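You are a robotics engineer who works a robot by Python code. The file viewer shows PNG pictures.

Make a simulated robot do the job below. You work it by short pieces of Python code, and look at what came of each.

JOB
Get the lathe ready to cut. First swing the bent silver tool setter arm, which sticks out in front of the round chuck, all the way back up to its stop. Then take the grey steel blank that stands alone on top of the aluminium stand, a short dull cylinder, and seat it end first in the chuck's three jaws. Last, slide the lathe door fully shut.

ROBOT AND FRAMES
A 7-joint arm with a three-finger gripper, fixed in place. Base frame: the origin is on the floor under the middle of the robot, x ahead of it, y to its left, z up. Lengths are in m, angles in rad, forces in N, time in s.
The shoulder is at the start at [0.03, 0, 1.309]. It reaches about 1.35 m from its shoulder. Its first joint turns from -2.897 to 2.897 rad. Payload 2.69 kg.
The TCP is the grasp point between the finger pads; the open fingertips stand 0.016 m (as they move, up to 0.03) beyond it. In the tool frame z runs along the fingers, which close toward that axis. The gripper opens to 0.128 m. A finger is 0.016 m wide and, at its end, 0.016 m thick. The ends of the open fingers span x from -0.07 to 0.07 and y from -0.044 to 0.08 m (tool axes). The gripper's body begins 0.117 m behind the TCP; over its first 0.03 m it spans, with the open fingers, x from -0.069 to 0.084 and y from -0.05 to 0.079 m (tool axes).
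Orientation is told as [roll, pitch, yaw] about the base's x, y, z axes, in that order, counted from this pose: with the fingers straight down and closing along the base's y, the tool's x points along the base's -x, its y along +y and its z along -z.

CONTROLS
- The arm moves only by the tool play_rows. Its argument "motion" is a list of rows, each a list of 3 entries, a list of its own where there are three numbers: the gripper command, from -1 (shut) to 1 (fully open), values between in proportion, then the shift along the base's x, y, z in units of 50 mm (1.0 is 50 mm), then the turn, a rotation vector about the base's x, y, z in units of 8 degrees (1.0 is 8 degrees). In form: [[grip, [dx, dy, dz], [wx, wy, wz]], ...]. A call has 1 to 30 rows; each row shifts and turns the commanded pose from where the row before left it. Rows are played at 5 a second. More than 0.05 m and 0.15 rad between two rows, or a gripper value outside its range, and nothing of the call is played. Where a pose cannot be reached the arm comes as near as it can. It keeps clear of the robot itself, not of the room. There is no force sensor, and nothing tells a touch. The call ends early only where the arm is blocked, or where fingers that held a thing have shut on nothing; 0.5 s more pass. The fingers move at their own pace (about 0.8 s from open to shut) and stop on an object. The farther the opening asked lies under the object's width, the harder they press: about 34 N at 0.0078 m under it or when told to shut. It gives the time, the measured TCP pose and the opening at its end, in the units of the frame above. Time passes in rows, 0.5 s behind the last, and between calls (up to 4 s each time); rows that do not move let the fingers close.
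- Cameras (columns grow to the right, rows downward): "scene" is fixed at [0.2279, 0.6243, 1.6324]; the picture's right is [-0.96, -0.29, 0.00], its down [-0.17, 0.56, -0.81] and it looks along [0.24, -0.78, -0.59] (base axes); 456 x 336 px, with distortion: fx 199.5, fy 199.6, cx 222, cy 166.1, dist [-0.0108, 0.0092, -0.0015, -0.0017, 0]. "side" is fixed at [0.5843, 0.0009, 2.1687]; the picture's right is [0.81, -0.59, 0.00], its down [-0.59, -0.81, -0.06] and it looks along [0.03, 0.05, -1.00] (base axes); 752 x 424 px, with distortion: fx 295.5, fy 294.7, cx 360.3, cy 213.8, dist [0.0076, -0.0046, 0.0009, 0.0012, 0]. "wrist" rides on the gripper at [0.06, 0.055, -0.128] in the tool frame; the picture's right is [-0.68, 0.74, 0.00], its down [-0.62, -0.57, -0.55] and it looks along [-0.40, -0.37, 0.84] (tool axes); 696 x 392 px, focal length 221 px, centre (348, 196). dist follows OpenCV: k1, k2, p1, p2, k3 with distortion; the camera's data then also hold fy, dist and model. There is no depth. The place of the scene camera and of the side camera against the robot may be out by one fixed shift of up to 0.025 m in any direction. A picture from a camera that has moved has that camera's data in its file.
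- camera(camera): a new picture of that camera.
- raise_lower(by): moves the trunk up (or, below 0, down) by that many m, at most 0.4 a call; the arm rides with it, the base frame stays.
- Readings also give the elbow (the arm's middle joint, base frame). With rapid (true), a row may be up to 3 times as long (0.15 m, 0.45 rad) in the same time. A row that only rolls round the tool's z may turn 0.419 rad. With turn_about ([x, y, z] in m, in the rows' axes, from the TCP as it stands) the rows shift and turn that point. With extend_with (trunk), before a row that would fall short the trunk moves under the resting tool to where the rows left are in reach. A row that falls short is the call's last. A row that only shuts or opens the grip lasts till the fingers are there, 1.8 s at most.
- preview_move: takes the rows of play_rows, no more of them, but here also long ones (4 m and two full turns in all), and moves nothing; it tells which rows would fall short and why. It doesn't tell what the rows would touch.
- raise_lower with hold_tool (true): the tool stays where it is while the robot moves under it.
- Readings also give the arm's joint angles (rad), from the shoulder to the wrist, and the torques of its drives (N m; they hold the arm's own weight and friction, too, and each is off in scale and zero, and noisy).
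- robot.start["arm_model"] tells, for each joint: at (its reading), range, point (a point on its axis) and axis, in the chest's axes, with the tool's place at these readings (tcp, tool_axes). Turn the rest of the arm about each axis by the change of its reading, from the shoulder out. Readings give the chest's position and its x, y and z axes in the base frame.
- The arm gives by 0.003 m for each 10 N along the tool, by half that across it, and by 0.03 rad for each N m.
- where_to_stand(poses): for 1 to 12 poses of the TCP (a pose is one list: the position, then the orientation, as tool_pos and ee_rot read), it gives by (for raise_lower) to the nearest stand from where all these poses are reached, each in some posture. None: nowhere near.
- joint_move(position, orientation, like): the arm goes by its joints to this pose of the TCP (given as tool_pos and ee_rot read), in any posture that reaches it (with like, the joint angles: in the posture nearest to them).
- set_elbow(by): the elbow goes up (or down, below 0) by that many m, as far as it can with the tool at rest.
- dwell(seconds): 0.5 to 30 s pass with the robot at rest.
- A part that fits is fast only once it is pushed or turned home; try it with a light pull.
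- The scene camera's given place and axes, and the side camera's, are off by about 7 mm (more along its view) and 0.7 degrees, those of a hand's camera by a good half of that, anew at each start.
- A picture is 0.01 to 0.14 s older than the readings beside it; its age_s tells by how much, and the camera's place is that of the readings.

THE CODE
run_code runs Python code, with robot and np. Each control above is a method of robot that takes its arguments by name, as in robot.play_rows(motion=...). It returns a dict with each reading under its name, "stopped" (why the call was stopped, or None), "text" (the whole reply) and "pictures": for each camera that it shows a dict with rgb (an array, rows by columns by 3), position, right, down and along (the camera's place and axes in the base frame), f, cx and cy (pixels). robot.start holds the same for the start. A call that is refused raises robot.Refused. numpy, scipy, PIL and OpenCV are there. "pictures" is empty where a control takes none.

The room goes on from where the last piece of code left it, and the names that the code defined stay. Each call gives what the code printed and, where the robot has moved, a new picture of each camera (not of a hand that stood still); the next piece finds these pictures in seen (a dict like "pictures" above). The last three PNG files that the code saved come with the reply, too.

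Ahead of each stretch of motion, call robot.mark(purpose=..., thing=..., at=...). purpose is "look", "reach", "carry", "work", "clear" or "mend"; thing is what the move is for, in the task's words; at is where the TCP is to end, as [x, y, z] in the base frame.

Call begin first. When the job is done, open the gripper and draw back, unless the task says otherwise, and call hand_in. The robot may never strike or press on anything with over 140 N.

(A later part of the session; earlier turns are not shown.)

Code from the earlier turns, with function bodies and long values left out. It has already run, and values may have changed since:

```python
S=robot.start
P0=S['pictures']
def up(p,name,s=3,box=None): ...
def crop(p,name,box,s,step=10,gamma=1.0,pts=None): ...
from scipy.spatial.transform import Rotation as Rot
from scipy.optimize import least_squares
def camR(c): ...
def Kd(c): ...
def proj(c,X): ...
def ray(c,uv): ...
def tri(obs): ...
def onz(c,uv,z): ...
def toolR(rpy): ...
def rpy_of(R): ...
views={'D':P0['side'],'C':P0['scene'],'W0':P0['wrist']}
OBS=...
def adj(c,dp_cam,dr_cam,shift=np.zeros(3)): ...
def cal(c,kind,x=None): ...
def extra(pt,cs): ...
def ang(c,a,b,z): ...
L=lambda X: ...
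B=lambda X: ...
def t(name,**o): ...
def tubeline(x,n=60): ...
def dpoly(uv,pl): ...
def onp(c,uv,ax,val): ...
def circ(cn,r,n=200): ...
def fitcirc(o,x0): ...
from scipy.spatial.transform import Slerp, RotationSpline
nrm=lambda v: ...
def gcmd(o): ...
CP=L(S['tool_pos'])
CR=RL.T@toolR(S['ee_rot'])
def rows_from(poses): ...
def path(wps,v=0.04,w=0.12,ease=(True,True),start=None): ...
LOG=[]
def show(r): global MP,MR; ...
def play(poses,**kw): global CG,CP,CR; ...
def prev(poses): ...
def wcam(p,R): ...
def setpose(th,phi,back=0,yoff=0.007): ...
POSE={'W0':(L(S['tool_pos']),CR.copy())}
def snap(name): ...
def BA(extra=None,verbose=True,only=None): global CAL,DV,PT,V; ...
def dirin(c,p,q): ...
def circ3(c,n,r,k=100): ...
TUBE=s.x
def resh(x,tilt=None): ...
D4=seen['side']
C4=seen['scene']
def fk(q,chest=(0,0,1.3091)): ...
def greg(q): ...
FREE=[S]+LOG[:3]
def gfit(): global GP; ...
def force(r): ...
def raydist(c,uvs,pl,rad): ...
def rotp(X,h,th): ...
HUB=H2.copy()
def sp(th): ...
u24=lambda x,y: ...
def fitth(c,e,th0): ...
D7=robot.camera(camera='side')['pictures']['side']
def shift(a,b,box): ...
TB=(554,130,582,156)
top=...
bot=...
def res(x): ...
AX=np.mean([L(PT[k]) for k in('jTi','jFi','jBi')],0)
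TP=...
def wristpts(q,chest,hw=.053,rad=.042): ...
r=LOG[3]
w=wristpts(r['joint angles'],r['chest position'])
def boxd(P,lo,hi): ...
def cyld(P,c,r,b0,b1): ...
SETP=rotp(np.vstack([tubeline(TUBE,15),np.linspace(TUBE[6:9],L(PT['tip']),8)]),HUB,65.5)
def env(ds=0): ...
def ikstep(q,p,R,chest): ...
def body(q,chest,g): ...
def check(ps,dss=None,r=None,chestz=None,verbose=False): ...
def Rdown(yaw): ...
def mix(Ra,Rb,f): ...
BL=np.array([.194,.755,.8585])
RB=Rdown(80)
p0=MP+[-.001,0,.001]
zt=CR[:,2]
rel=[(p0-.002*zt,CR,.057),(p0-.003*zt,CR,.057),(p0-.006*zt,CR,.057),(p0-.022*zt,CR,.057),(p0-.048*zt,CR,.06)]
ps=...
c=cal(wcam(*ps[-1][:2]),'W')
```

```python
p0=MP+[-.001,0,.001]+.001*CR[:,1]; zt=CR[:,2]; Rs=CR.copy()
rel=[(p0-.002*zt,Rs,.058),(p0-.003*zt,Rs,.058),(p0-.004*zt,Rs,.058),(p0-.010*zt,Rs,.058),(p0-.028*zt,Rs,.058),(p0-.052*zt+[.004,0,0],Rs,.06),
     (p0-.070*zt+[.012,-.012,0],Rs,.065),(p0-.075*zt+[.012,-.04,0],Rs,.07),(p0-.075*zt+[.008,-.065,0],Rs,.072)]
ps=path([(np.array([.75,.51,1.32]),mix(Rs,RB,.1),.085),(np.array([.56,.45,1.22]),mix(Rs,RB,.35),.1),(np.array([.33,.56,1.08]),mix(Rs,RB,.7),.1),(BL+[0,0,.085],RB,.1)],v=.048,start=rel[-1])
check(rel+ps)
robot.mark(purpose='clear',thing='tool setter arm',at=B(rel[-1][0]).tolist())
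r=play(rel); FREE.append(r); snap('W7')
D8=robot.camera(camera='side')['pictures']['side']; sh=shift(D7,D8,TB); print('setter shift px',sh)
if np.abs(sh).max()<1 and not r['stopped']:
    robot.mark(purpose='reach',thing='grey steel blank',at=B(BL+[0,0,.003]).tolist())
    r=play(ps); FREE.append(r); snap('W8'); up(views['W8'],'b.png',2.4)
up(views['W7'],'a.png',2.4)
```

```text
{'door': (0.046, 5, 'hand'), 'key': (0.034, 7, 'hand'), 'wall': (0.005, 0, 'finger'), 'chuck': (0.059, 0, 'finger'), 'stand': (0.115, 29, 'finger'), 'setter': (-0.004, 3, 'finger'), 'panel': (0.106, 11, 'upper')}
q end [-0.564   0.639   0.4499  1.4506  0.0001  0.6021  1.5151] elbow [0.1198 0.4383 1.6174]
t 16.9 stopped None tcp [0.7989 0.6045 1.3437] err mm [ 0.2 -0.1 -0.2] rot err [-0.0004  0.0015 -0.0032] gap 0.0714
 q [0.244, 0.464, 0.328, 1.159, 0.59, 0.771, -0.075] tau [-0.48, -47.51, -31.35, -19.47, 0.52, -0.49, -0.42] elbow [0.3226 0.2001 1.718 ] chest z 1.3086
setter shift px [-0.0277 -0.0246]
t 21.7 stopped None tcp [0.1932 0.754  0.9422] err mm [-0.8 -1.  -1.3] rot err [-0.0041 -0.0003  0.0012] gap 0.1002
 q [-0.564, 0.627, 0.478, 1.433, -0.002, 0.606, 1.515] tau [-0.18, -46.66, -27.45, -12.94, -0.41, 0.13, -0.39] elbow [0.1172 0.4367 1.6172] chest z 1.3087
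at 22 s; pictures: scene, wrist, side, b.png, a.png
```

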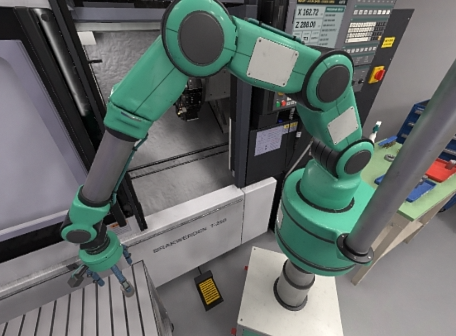

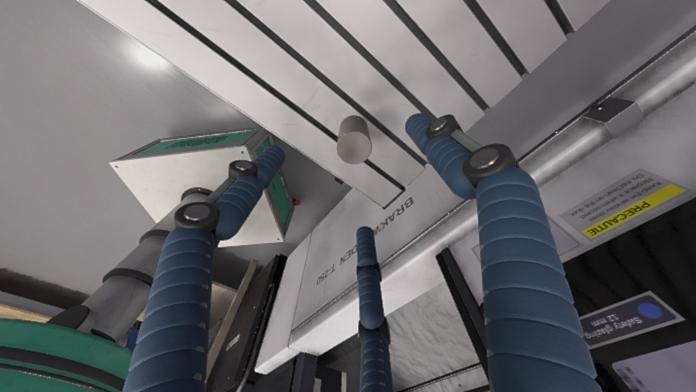

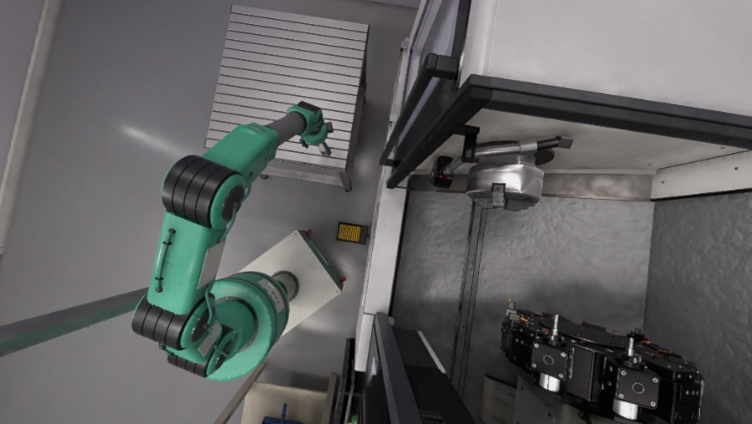

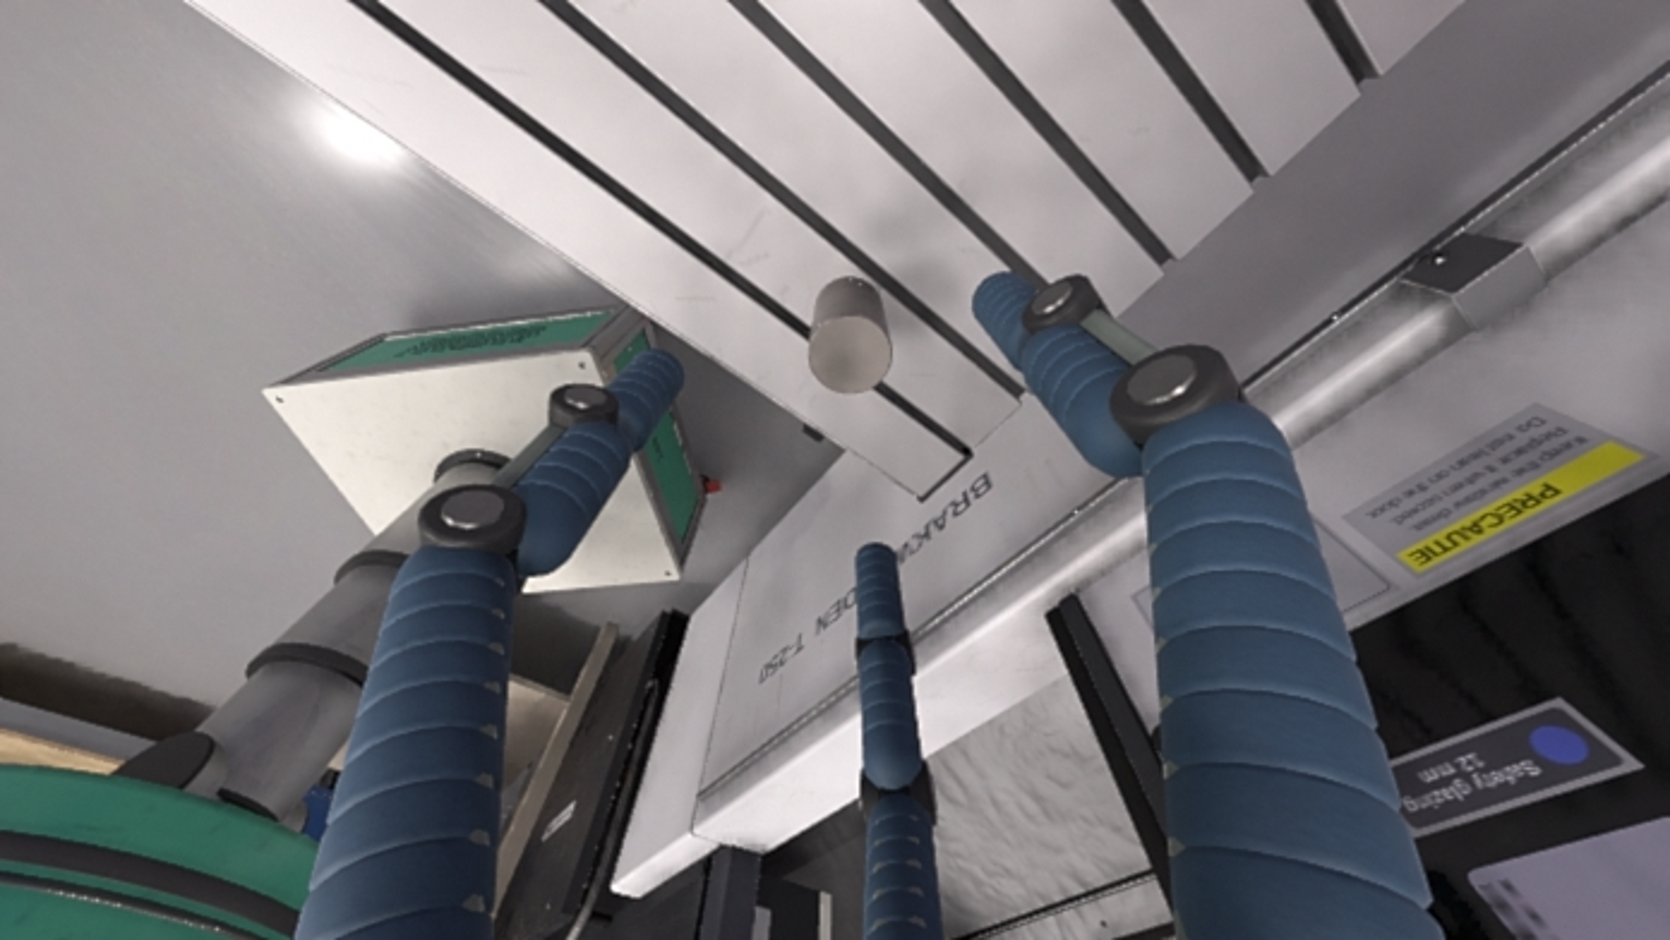

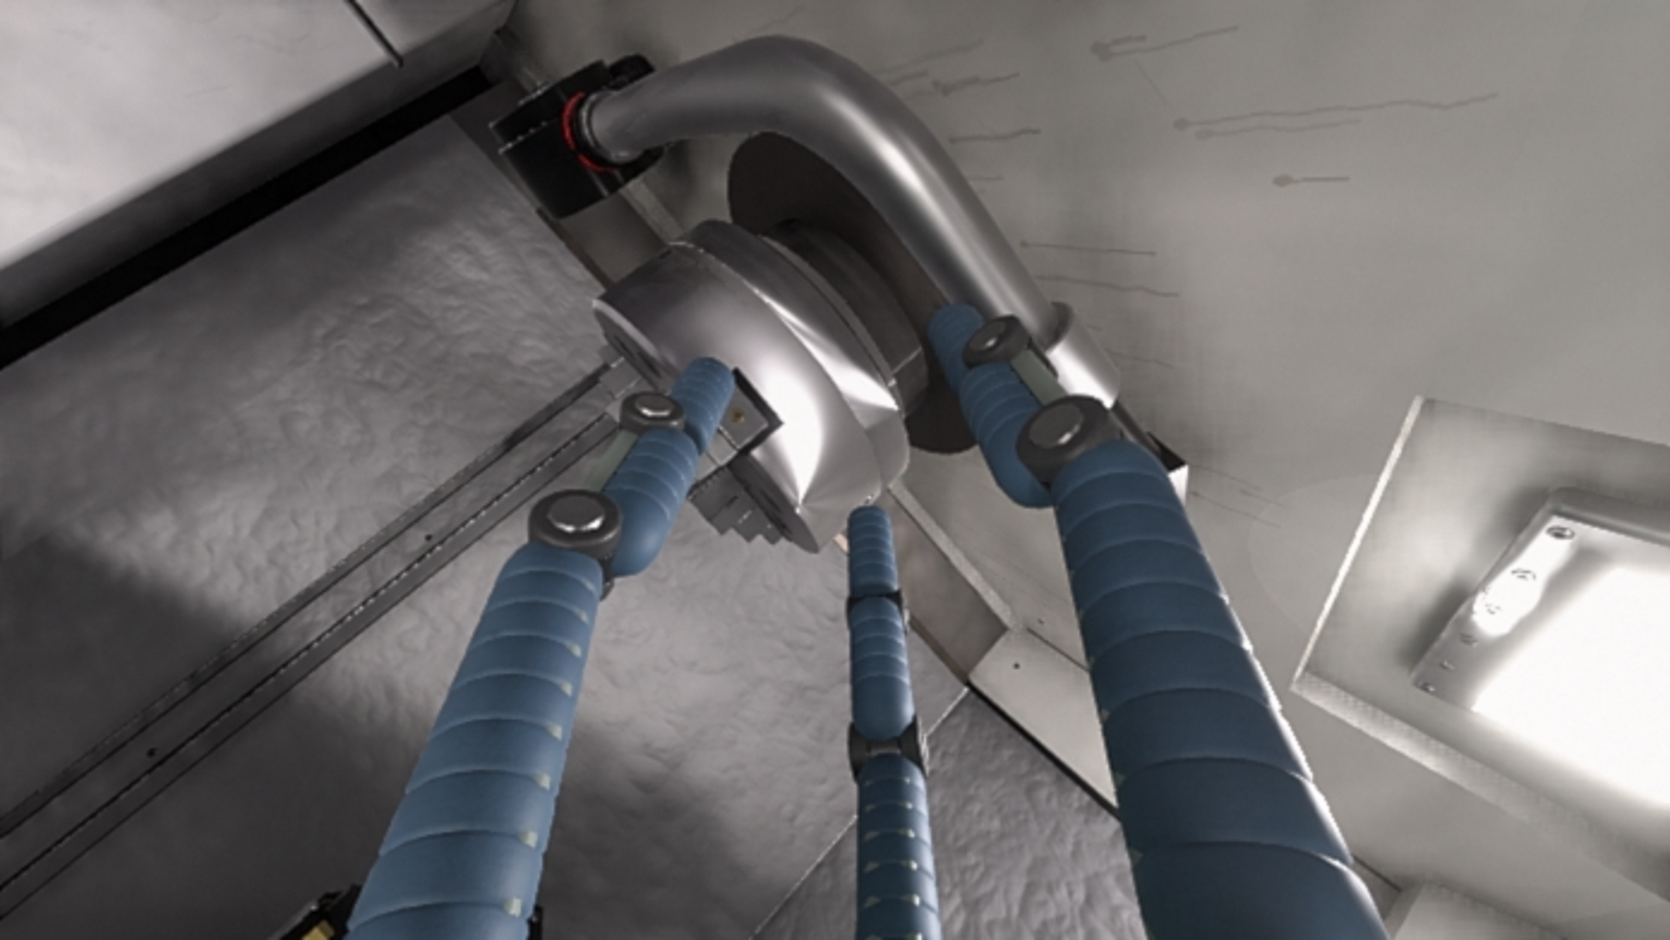

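```python
OBS['st0']['W8']=u24(921,500);OBS['st1']['W8']=u24(970,455);OBS['scr1']['W8']=u24(582,365.5);OBS['scr2']['W8']=u24(668,573.5);OBS['seam']['W8']=u24(693,832)
OBS['fd2']['W7']=u24(429,537.5);OBS['fd3']['W7']=u24(152,752);OBS['sd']['W7']=u24(1017,665.5);OBS['nip']['W7']=u24(737,415);OBS['sk1']['W7']=u24(952,139);OBS['sk2']['W7']=u24(1178,295)
OBS['blank']['W8']=u24(850.5,353)
BA(extra,only=['jTi','jFi','jBi','blank','st0','st1','scr1','scr2','seam','nip','sk1','sk2','sd','fd2'])
cc=np.vstack([circ3(np.array([.1935,.7551,z]),[0,0,1],.0174,30) for z in(.8593,.8007)])
crop(views['W8'],'a.png',(325,105,385,175),15,gamma=1.3,step=5,pts=proj(V['W8'],B(cc)))
```

```text
cost 23.483210076198475
[[ 0.001  -0.0045  0.0064  0.004   0.0047  0.0051]
 [-0.0014 -0.0003  0.0009  0.0035  0.0034  0.0048]
 [ 0.0014 -0.0015 -0.0066  0.0024  0.0026  0.0021]
 [-0.0006 -0.0018  0.0028  0.0034  0.0037  0.0047]
 [ 0.0029 -0.0031 -0.0096  0.0037  0.0034  0.0022]
 [-0.0012  0.0007  0.0001  0.0013  0.0014  0.0017]
 [ 0.0064  0.0088  0.0037  0.002   0.0021  0.0014]]
[[ 0.0002 -0.      0.      0.0003 -0.0011 -0.0005]
 [-0.0003  0.0003  0.0002  0.0008  0.0019 -0.0007]
 [-0.0001 -0.0002  0.     -0.0011  0.001   0.0003]
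 [ 0.     -0.     -0.0001 -0.0004 -0.      0.0001]
 [-0.0001  0.0004  0.0003  0.0005 -0.0002  0.0007]
 [-0.0002  0.0002  0.      0.0002 -0.0001 -0.0001]
 [-0.     -0.     -0.     -0.     -0.     -0.    ]
 [ 0.0004 -0.0004 -0.0004 -0.0002 -0.0003  0.0003]
 [-0.0001 -0.0001 -0.      0.0003 -0.0002  0.0002]]
scr1 [0.0212 0.3294 0.3183] [0.0029 0.0013 0.0042] {'D': (0.1, 0.4), 'C': (0.0, 0.2), 'W8': (0.0, -0.1)}
scr2 [0.3294 0.0146 0.3181] [0.0028 0.0014 0.0042] {'W0': (0.1, -0.0), 'C': (-0.2, -0.1), 'W1': (-0.1, -0.1), 'W8': (0.2, 0.2)}
st0 [0.3068 0.6871 0.8024] [0.0014 0.0013 0.002 ] {'D': (-0.4, 0.1), 'W0': (0.1, 0.0), 'C': (-0.3, -0.1), 'W8': (0.0, 0.1)}
st1 [0.3064 0.7302 0.803 ] [0.0014 0.0013 0.002 ] {'D': (-0.1, -0.1), 'W0': (-0.2, 0.2), 'C': (-0.2, 0.0), 'W8': (-0.1, -0.1)}
blank [0.197  0.7534 0.8592] [0.0014 0.0015 0.0031] {'D': (0.1, -0.3), 'C': (0.3, -0.2), 'W8': (-0.0, -0.1)}
seam [0.4905 0.0224 0.7342] [0.002  0.0023 0.0033] {'W0': (0.1, 0.1), 'C': (0.4, 0.2), 'W8': (-0.0, 0.1)}
nip [0.8515 0.6142 1.197 ] [0.002  0.0014 0.0026] {'D': (0.2, 0.3), 'W0': (0.1, -0.0), 'W7': (-0.0, -0.1)}
jTi [0.887  0.5629 1.1352] [0.0029 0.0013 0.002 ] {'W2': (-0.1, -0.1), 'W1': (0.1, 0.1), 'W3': (0.0, 0.0)}
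jFi [0.8865 0.5628 1.0375] [0.0041 0.0012 0.0031] {'W2': (0.0, -0.0), 'W1': (0.0, 0.0), 'W3': (-0.0, 0.0)}
jBi [0.9688 0.5603 1.087 ] [0.0044 0.0014 0.0025] {'W2': (0.0, 0.0), 'W1': (-0.0, 0.0), 'W3': (-0.0, -0.0)}
fd2 [0.9397 0.3388 0.8229] [0.0018 0.0016 0.003 ] {'W2': (-0.1, -0.0), 'W1': (0.1, 0.2), 'W0': (0.0, -0.1), 'D': (0.1, -0.1), 'W4': (0.1, 0.1), 'W5': (-0.1, -0.1), 'W7': (-0.0, 0.0)}
sd [1.3943 0.7153 1.1894] [0.0029 0.002  0.0023] {'W2': (-0.1, -0.1), 'W3': (0.0, 0.0), 'D': (-0.0, 0.0), 'W5': (0.2, 0.0), 'W7': (-0.1, 0.0)}
sk1 [0.7881 0.7704 1.2414] [0.0019 0.0013 0.0021] {'W4': (-0.1, -0.1), 'W5': (-0.1, 0.0), 'W7': (0.1, 0.2)}
sk2 [0.859  0.7707 1.3465] [0.0022 0.0013 0.0018] {'W4': (-0.0, 0.2), 'W5': (-0.0, 0.0), 'W7': (0.1, -0.4)}
at 22 s; pictures: a.png
```

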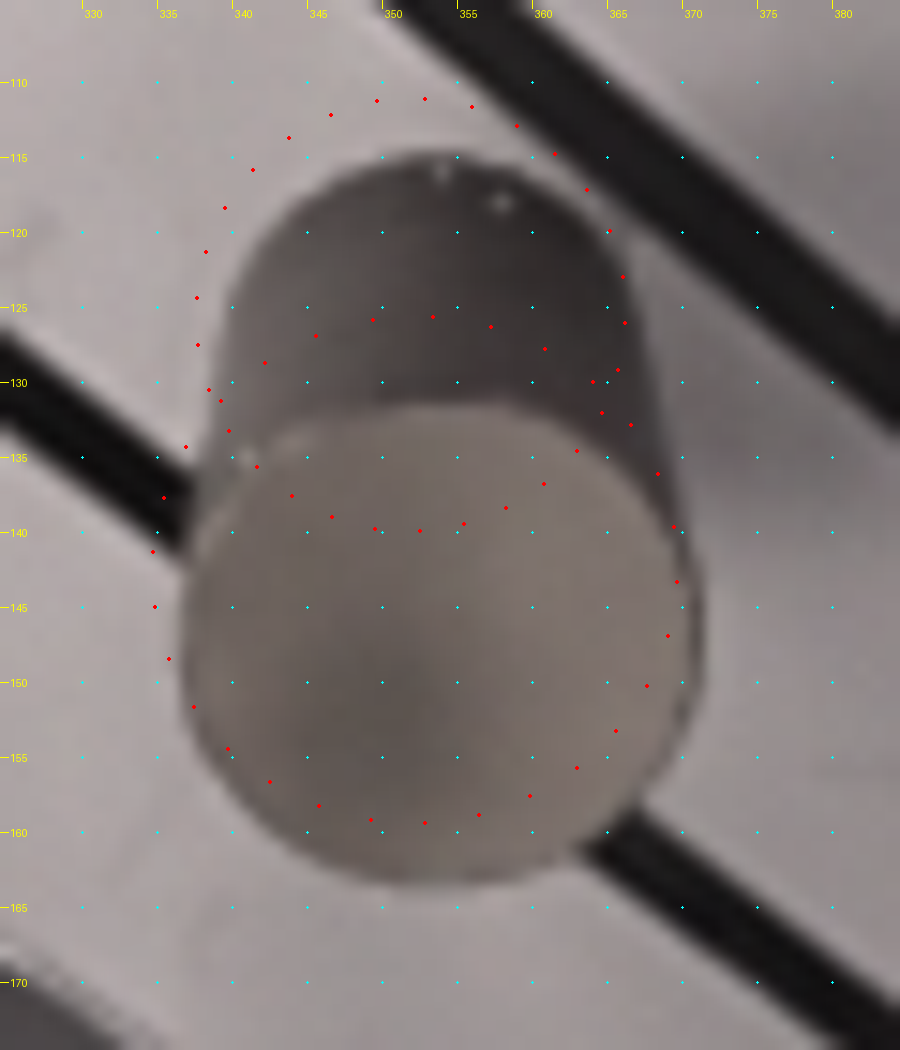

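```python
top['W8']=[(336.4,149),(338,155),(343,160.8),(348,163),(354,163.7),(361,162.4),(367,158.3),(370.3,153),(371.6,147)]
bot['W8']=[(340.3,122.5),(344,117.8),(349,115.2),(354,114.6),(359,115.5),(363,118.3),(365.7,122)]
face=[(345,133),(350,131.6),(355,131.4),(360,132.3),(365,135.3),(368.5,140),(370.2,147)]
def res(x):
    r=[]
    for o,z,rr in ((top,x[2]-.001,x[4]),(bot,x[3]+.001,x[4]),({'W8':face},x[2],x[4]-.001)):
        cc=B(circ3(np.array([x[0],x[1],z]),[0,0,1],rr))
        for v,ps in o.items():
            q=proj(V[v],cc); r+=[dpoly(np.array(p),q) for p in ps]
    return np.r_[r,(x[3]-.8027)/.002]
s=least_squares(res,[.197,.754,.859,.8,.018],x_scale=.01);print(s.x,np.round(s.fun,1))
BL=s.x[:3].copy(); BZ0=s.x[3]; BRAD=s.x[4]
assert np.linalg.norm(BL-[.197,.7534,.86])<.005
g=BL+[0,0,.001]
ps=path([(g+[0,0,.04],RB,.075),(g,RB,.06)],v=.028)+[(g,RB,0.0)]
r=play(ps); snap('W9'); up(views['W9'],'a.png',2.4)
```

```text
[0.1966 0.7534 0.8635 0.8029 0.0176] [ 0.  -0.2  0.1 -0.2 -0.4 -0.3  0.2  0.2  0.2  0.3  0.5  0.2 -0.5 -0.5
 -0.3 -0.2 -0.4 -0.   0.3  0.1 -0.   0.2  0.3  0.2  0.2  0.   0.2  0.
 -0.   0.   0.1  0.2 -0.  -0.6 -0.2 -0.1 -0.1 -0.1  0.1 -0.  -0.2  0.5
  0.  -0.2  0.   0.  -0.2 -0.3  0.1]
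t 24.5 stopped None tcp [0.1964 0.7539 0.864 ] err mm [-0.3  0.5 -0.5] rot err [-0.0023 -0.0016  0.0012] gap 0.0343
 q [-0.56, 0.742, 0.485, 1.395, -0.007, 0.522, 1.517] tau [0.49, -49.94, -28.07, -12.73, -0.27, -0.13, -0.41] elbow [0.1282 0.4675 1.5627] chest z 1.3086
at 25 s; pictures: scene, wrist, side, a.png
```

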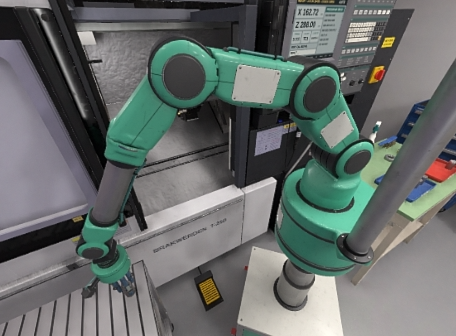

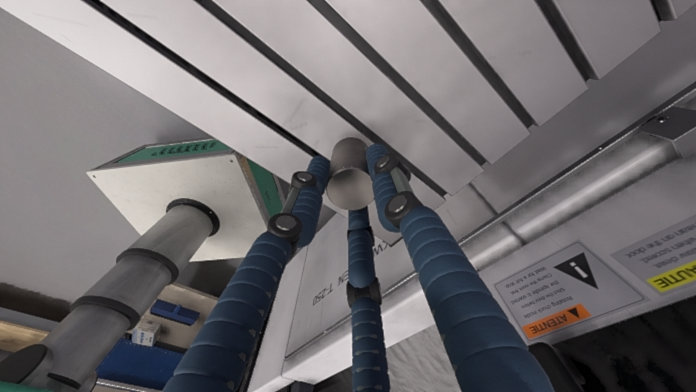

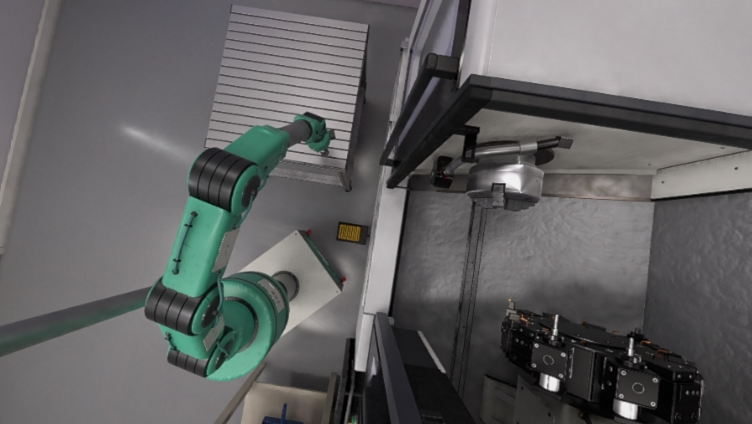

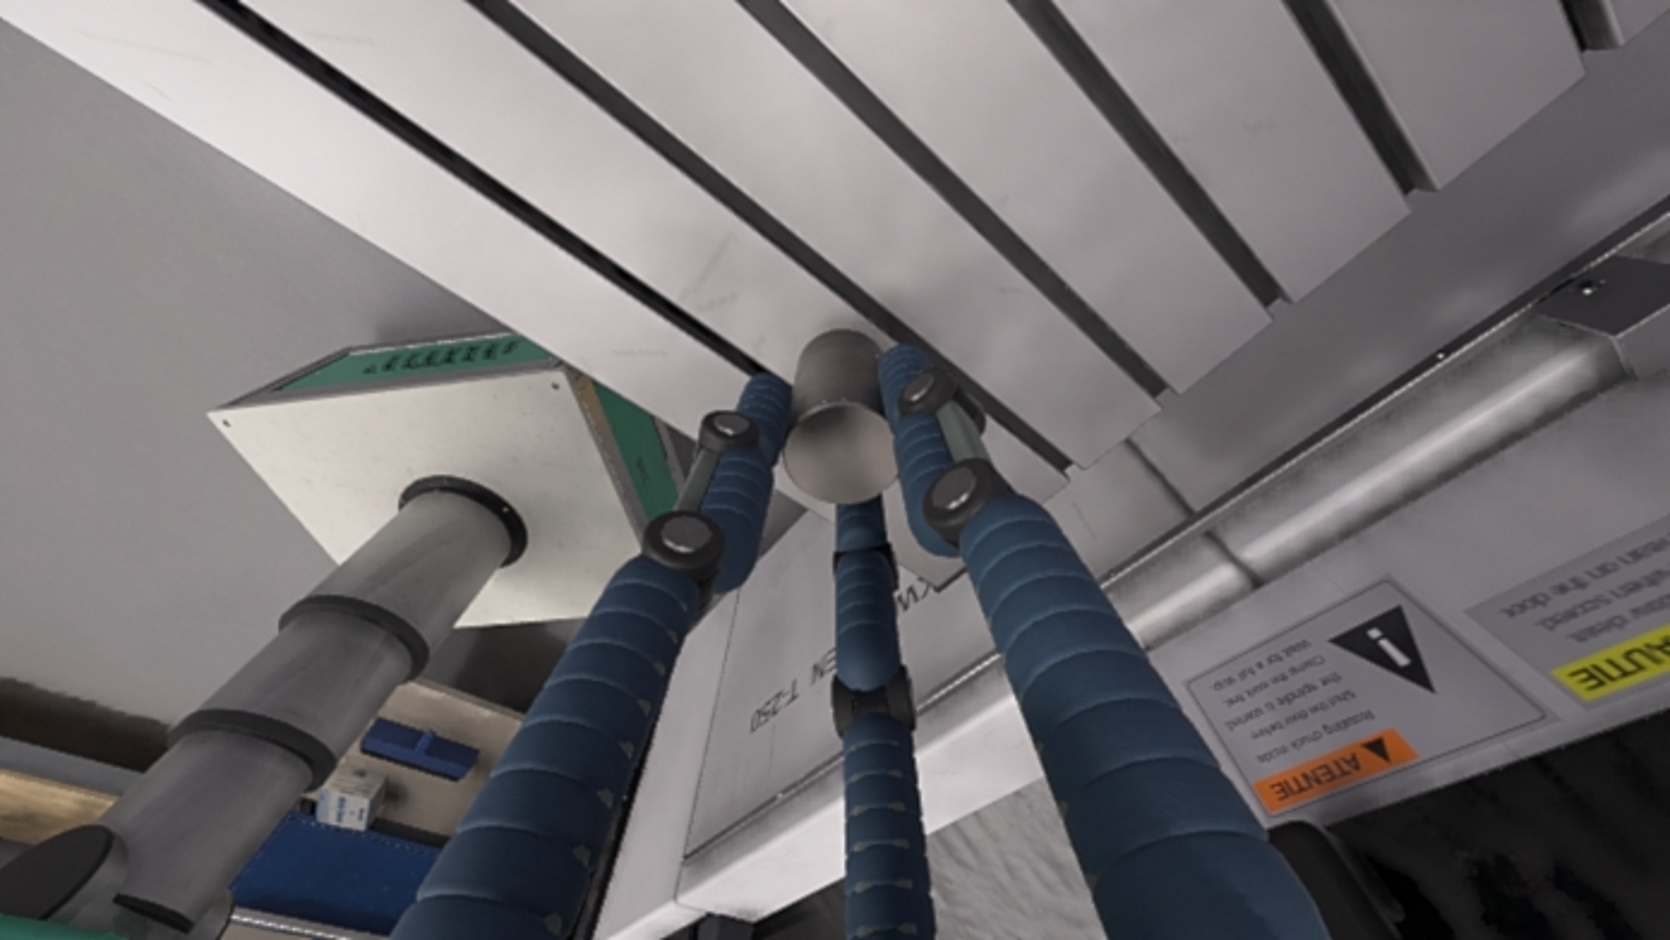

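```python
AX=np.mean([L(PT[k]) for k in('jTi','jFi','jBi')],0);print(AX)
def Rch(psi):
    y=np.array([np.cos(np.radians(psi)),0,np.sin(np.radians(psi))]);z=np.array([0,1.,0]);return np.stack([np.cross(y,z),y,z],1)
RC=Rch(60)
pre1=np.array([AX[0]-.04,.482,AX[2]])
ps=path([(CP+[.005,-.008,.06],RB,0),(np.array([.30,.62,1.0]),mix(RB,RC,.2),0),(np.array([.50,.47,1.07]),mix(RB,RC,.6),0),(np.array([.74,.475,AX[2]]),RC,0),(pre1,RC,0)],v=.045)
e=check(ps); prev(ps)
e=check([(np.array([AX[0],b,AX[2]]),RC,.035) for b in (.486,.5,.54)],r=e,verbose=True)
```

```text
[0.9141 0.562  1.0866]
{'door': (0.109, 6, 'hand'), 'handle': (0.106, 4, 'hand'), 'pillar': (0.018, 21, 'upper'), 'chuck': (0.049, 21, 'finger'), 'turret': (0.051, 21, 'hand'), 'stand': (0.053, 0, 'finger'), 'panel': (0.026, 21, 'upper')}
q end [ 0.5683  0.8217  0.9884  0.4789  1.7089  1.4144 -0.2053] elbow [0.4703 0.1168 1.3875]
22 every row is in reach
0 [0.914 0.486 1.087] [ 0.57  0.94  0.88  0.4   1.69  1.41 -0.13]
1 [0.914 0.5   1.087] [ 0.56  0.95  0.87  0.39  1.7   1.4  -0.13]
2 [0.914 0.54  1.087] [ 0.52  0.99  0.84  0.37  1.73  1.36 -0.12]
{'pillar': (0.008, 0, 'upper'), 'chuck': (-0.009, 2, 'finger'), 'turret': (0.016, 1, 'hand'), 'panel': (0.028, 0, 'upper')}
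q end [ 0.5158  0.986   0.8408  0.3687  1.7256  1.3601 -0.1174] elbow [0.4899 0.1469 1.3477]
at 25 s; pictures: scene, wrist, side
```

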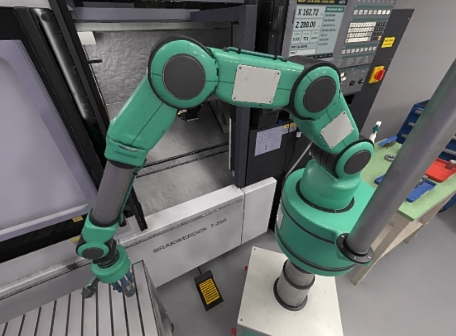

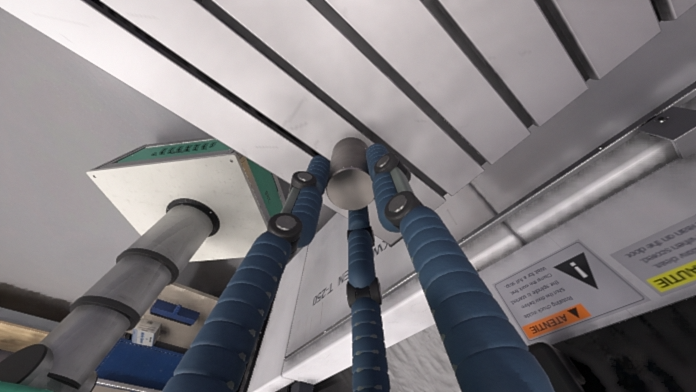

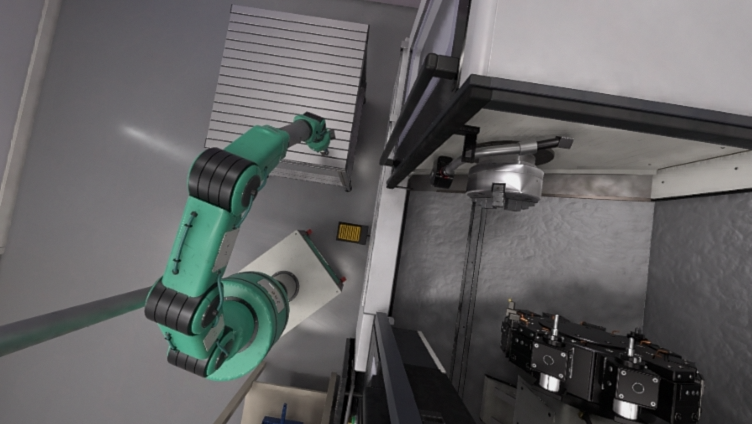

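```python
D9=seen['side'];C9=seen['scene']
def jpts(r,j,hw,rad):
    P,A,tcp,R=fk(r['joint angles'],r['chest position']); return np.vstack([circ3(P[j]+s*hw*A[j],A[j],rad,50) for s in(-1,1)]+[P[j]])
crop(D4,'a.png',(130,230,480,424),4.5,gamma=0.6,pts=proj(V['D'],B(np.vstack([jpts(LOG[3],3,.065,.065),jpts(LOG[3],2,.065,.065)]))))
crop(P0['wrist'],'b.png',(0,40,280,380),4,gamma=0.4,step=20)
crop(C4,'c.png',(220,0,420,200),6,gamma=0.45)
```

```text
at 25 s; pictures: a.png, b.png, c.png
```

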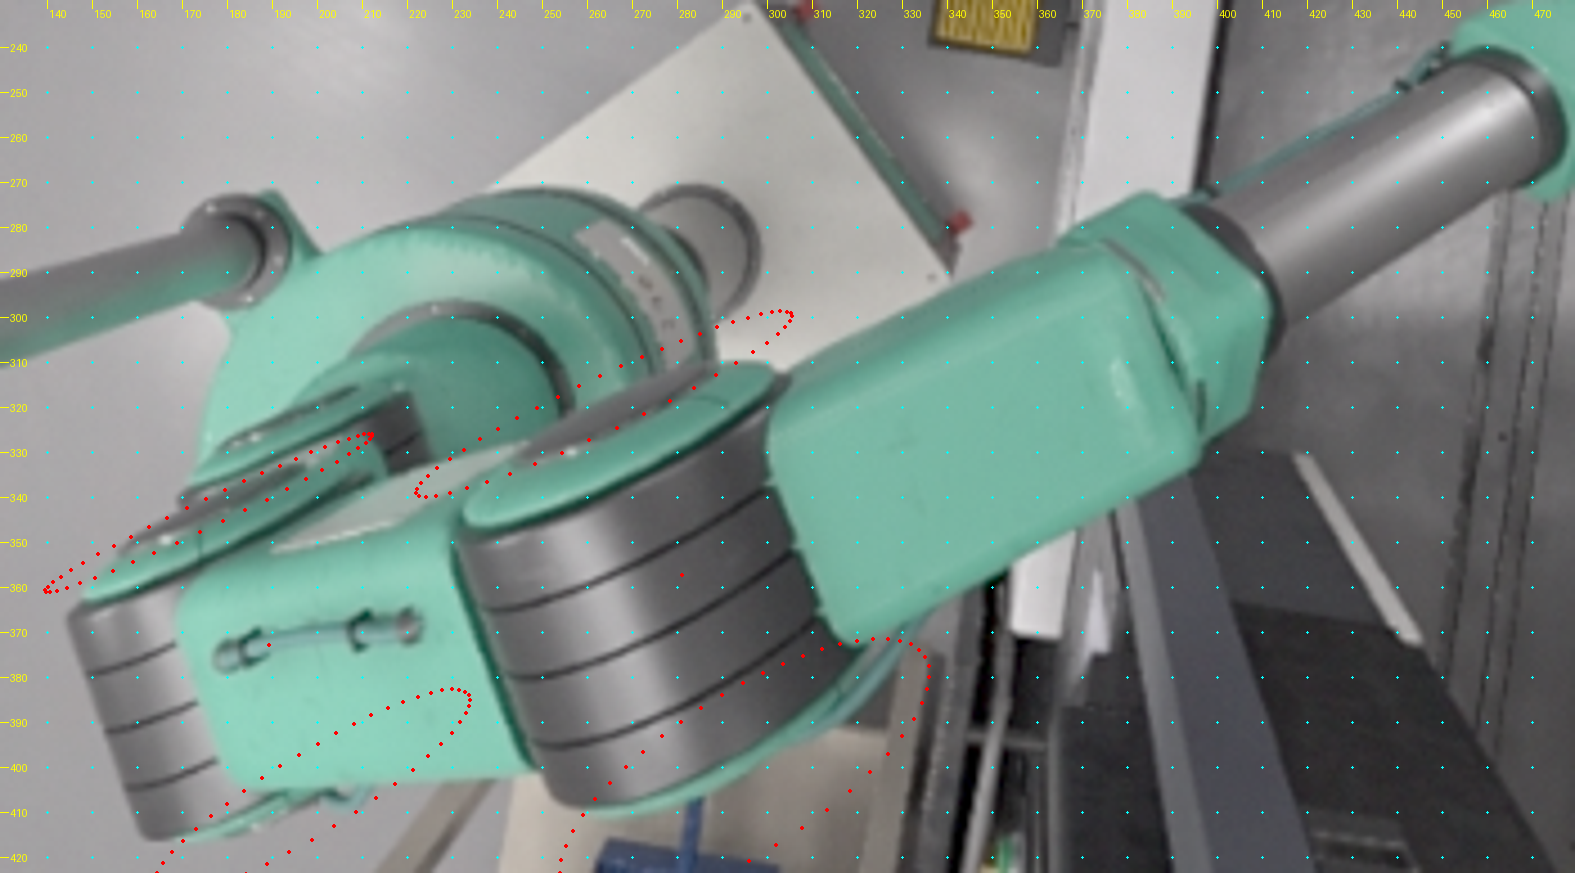

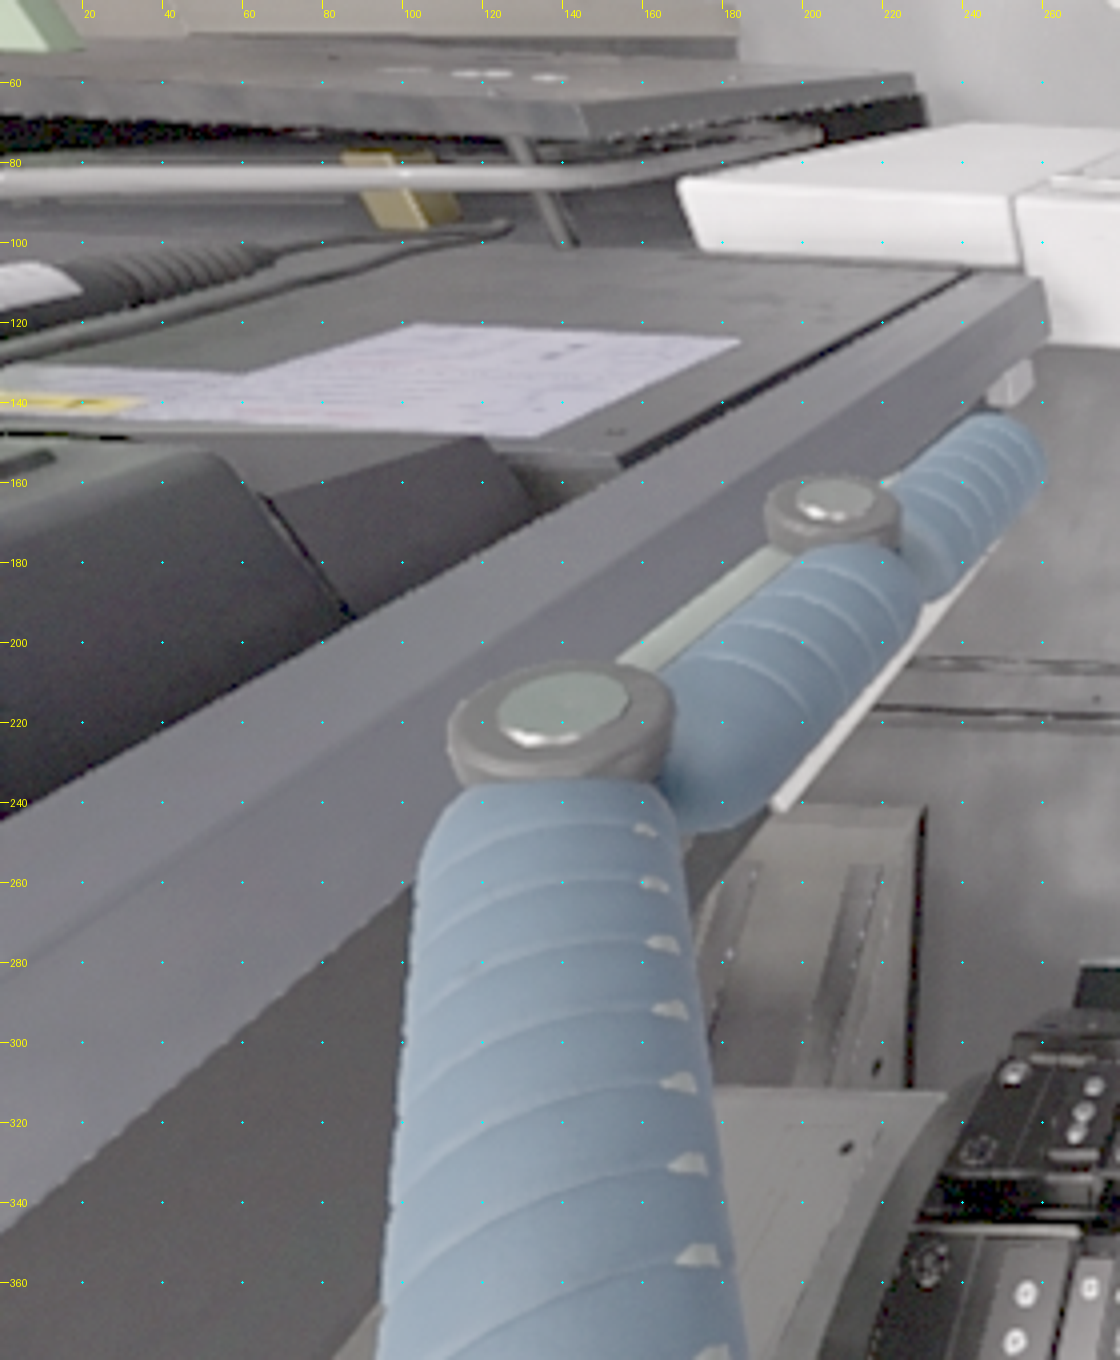

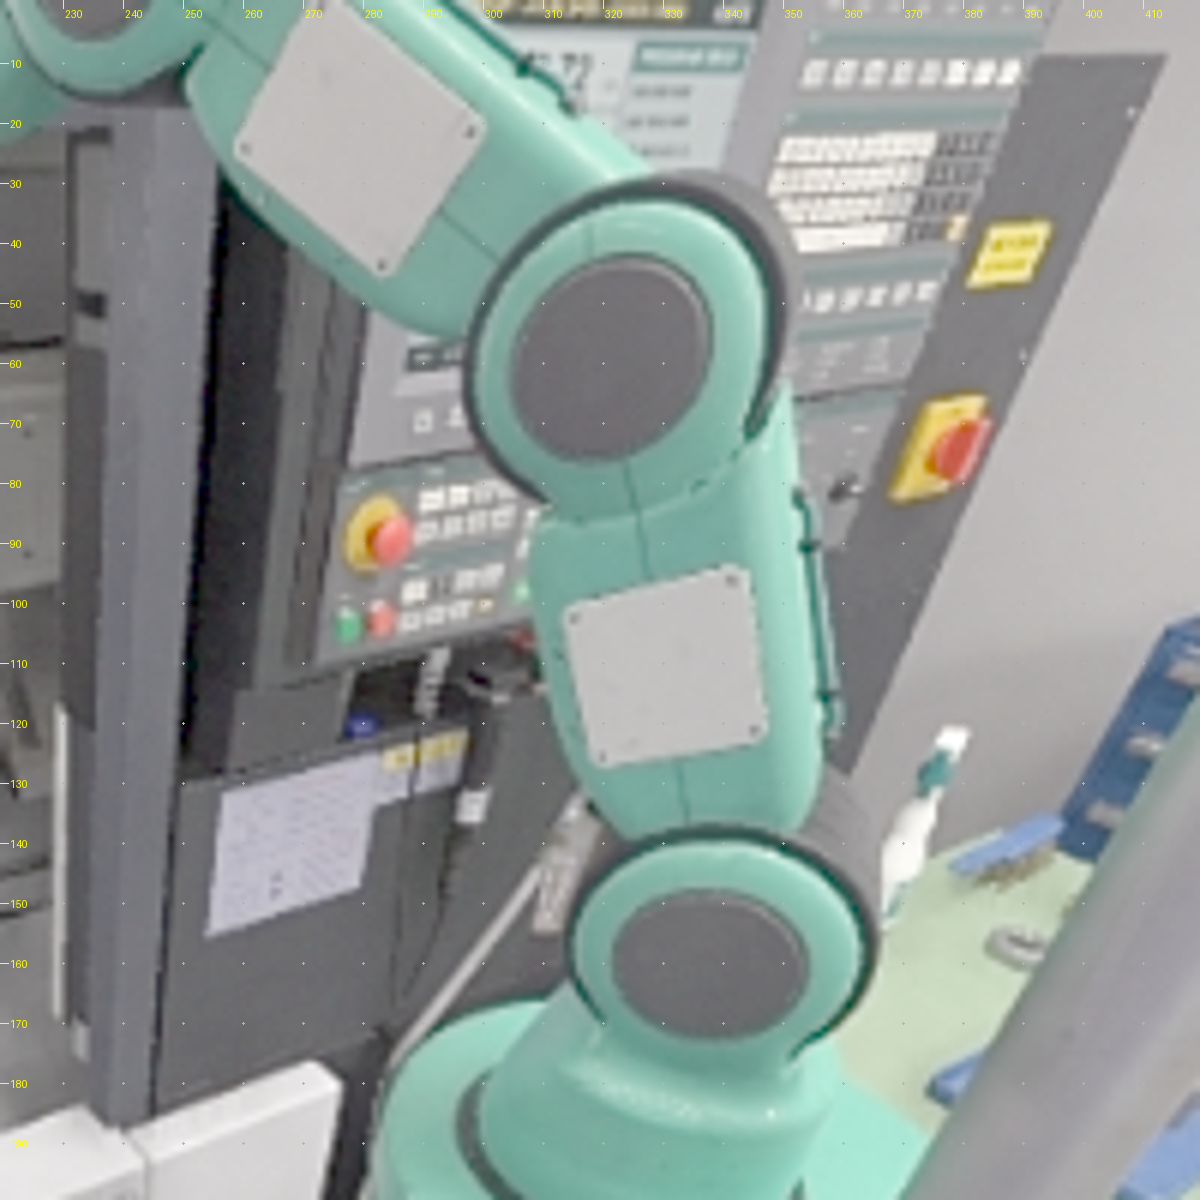

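```python
t('panel corner',W0=(52,152.5),C=(270,111)); t('green button',D=(353,419),C=(277.3,104))
pre1=np.array([AX[0]-.04,.484,AX[2]])
ps=path([(CP+[.005,-.008,.06],RB,0),(np.array([.30,.62,1.0]),mix(RB,RC,.2),0),(np.array([.50,.484,1.07]),mix(RB,RC,.6),0),(np.array([.76,.484,AX[2]]),RC,0),(pre1,RC,0)],v=.045)
robot.mark(purpose='carry',thing='grey steel blank',at=B([AX[0],.541,AX[2]]).tolist())
r=play(ps); snap('W10'); up(views['W10'],'a.png',2.4); print(force(r))
```

```text
panel corner [ 0.515  -0.1008  1.2203] [array([-1.2,  0.7]), array([-4.2,  5.8])]
green button [ 0.4747 -0.1282  1.2964] [array([-0.1,  0.1]), array([-0.3,  0.1])]
t 29.4 stopped None tcp [0.8751 0.4833 1.0874] err mm [ 1.  -0.7  0.8] rot err [-0.0085 -0.0056 -0.0015] gap 0.0343
 q [0.567, 0.876, 0.777, 0.705, 1.712, 1.419, -0.278] tau [1.41, -58.0, -33.84, -17.41, 2.31, 2.49, -0.36] elbow [0.4968 0.1223 1.4181] chest z 1.3086
[-1.  -2.1  4.1  0.8 -0.1 -0.1]
at 29 s; pictures: scene, wrist, side, a.png
```

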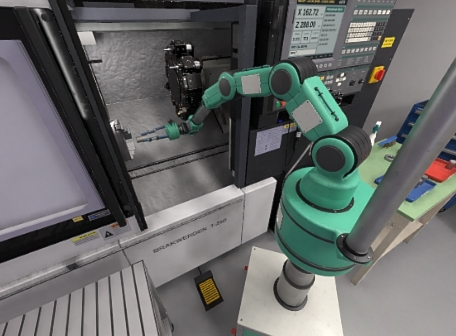

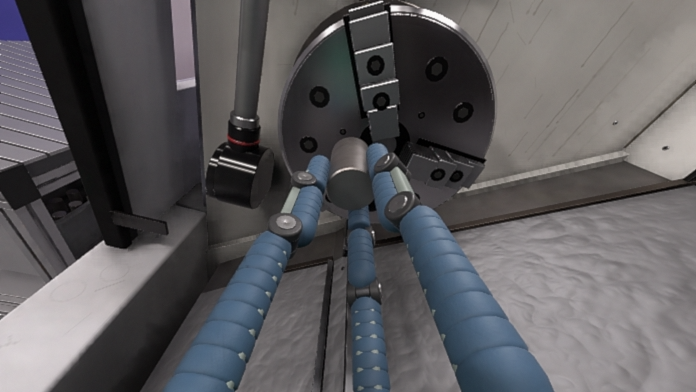

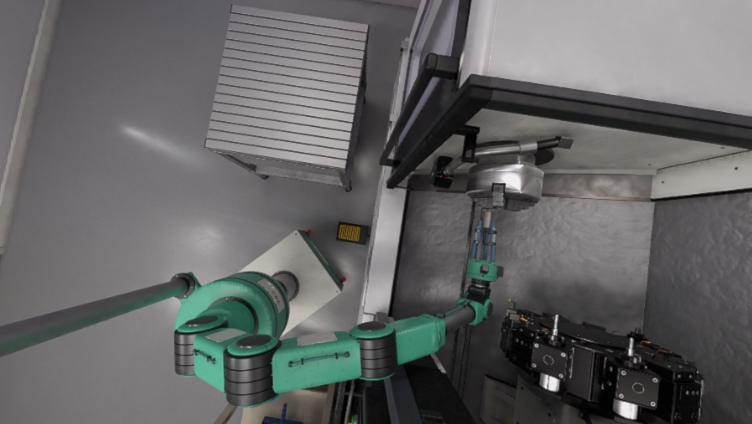

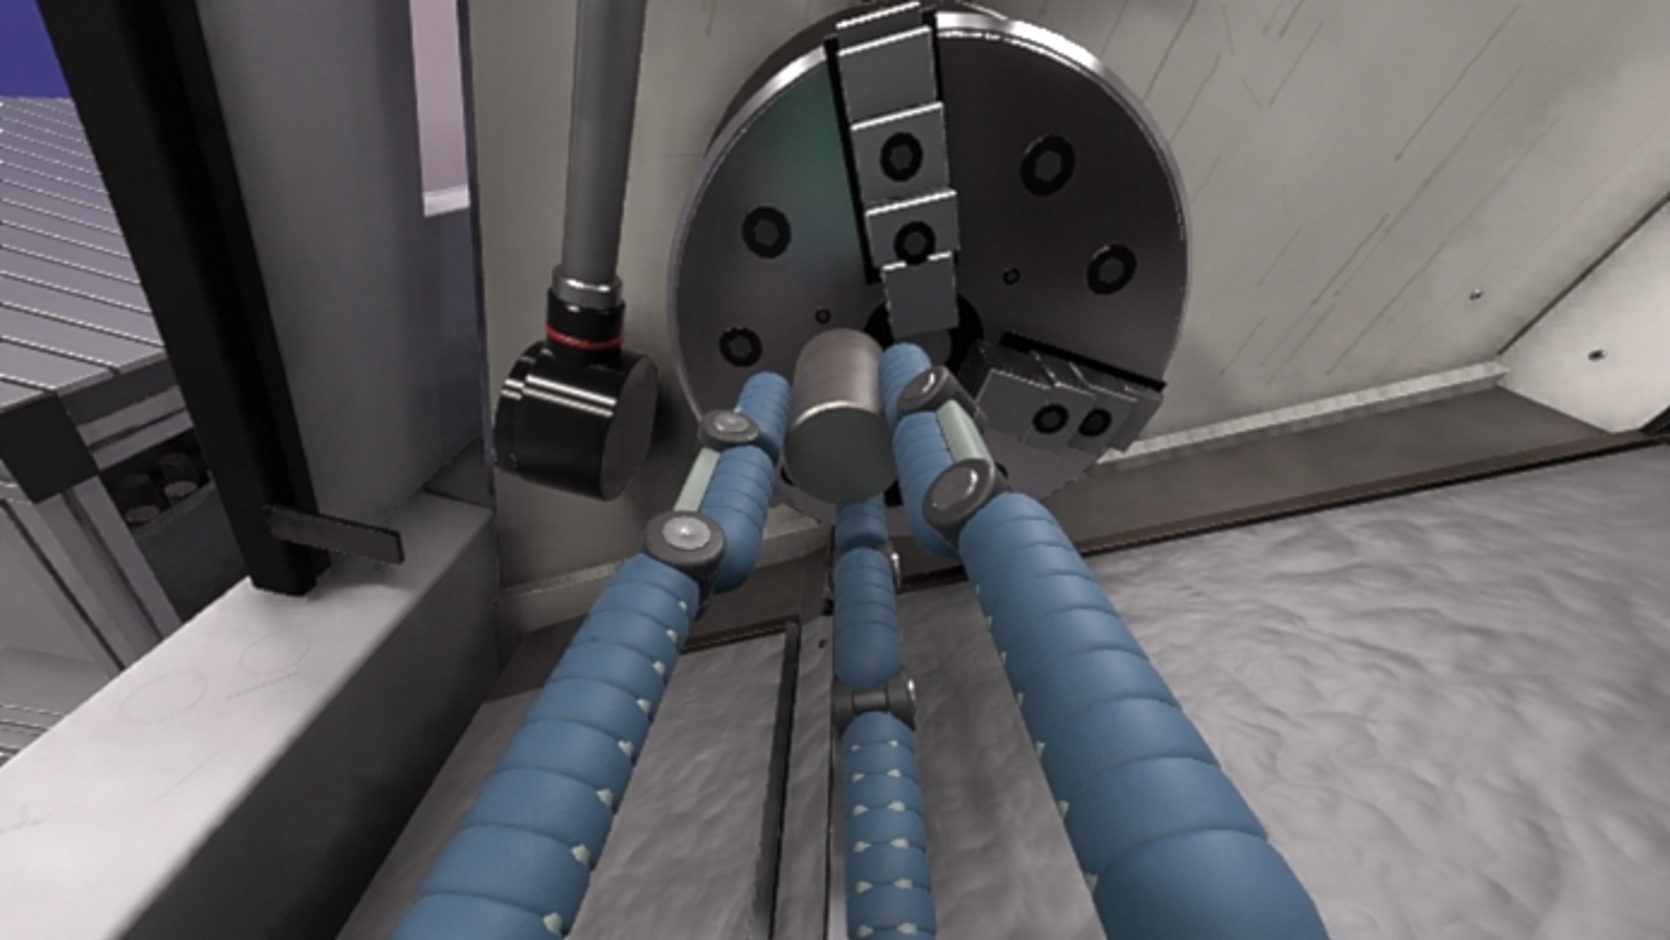

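```python
D10=seen['side'];C10=seen['scene']
for k,uv in dict(bA=(1048,165),bB=(1111.5,269),bE=(741,346),s1=(823,316),jTi=(914,243),jTo=(901,157),jBi=(1049.5,418.5),fd1=(822,643.5),wd=(1476,294.5),sd=(1597,355)).items(): OBS[k]['W10']=u24(*uv)
OBS['bF']=dict(W0=(442.3,256.5),W10=u24(766.5,232)); OBS['s2']=dict(W2=(485,53.4),W10=u24(1011,275.5))
OBS['scr1']['W9']=u24(555,386)
# average several stills against the grain
def avg(name,n=6):
    a=np.mean([views[name]['rgb']]+[robot.camera(camera='wrist')['pictures']['wrist']['rgb'] for _ in range(n)],0); views[name]['rgb']=a.astype(np.uint8)
pts=[OBS[k]['W10'] for k in OBS if 'W10' in OBS[k]]
crop(views['W10'],'a.png',(290,40,490,220),8,gamma=0.55,pts=pts)
Rg=POSE['W9'][1];pg=POSE['W9'][0]
bt=Rg.T@(BL-pg); print('blank top in tool',bt)
cc=np.vstack([MP+circ3(np.array([0,0,z]),[0,0,1],.0176,40)@MR.T for z in(bt[2]+.001,bt[2]+.059)])
crop(views['W10'],'b.png',(315,125,385,220),12,gamma=0.7,step=5,pts=proj(V['W10'],B(cc)))
crop(D10,'c.png',(455,175,555,335),7,gamma=0.6,step=10,pts=proj(V['D'],B(cc)))
```

```text
blank top in tool [-0.0003 -0.0005  0.0005]
at 29 s; pictures: a.png, b.png, c.png
```

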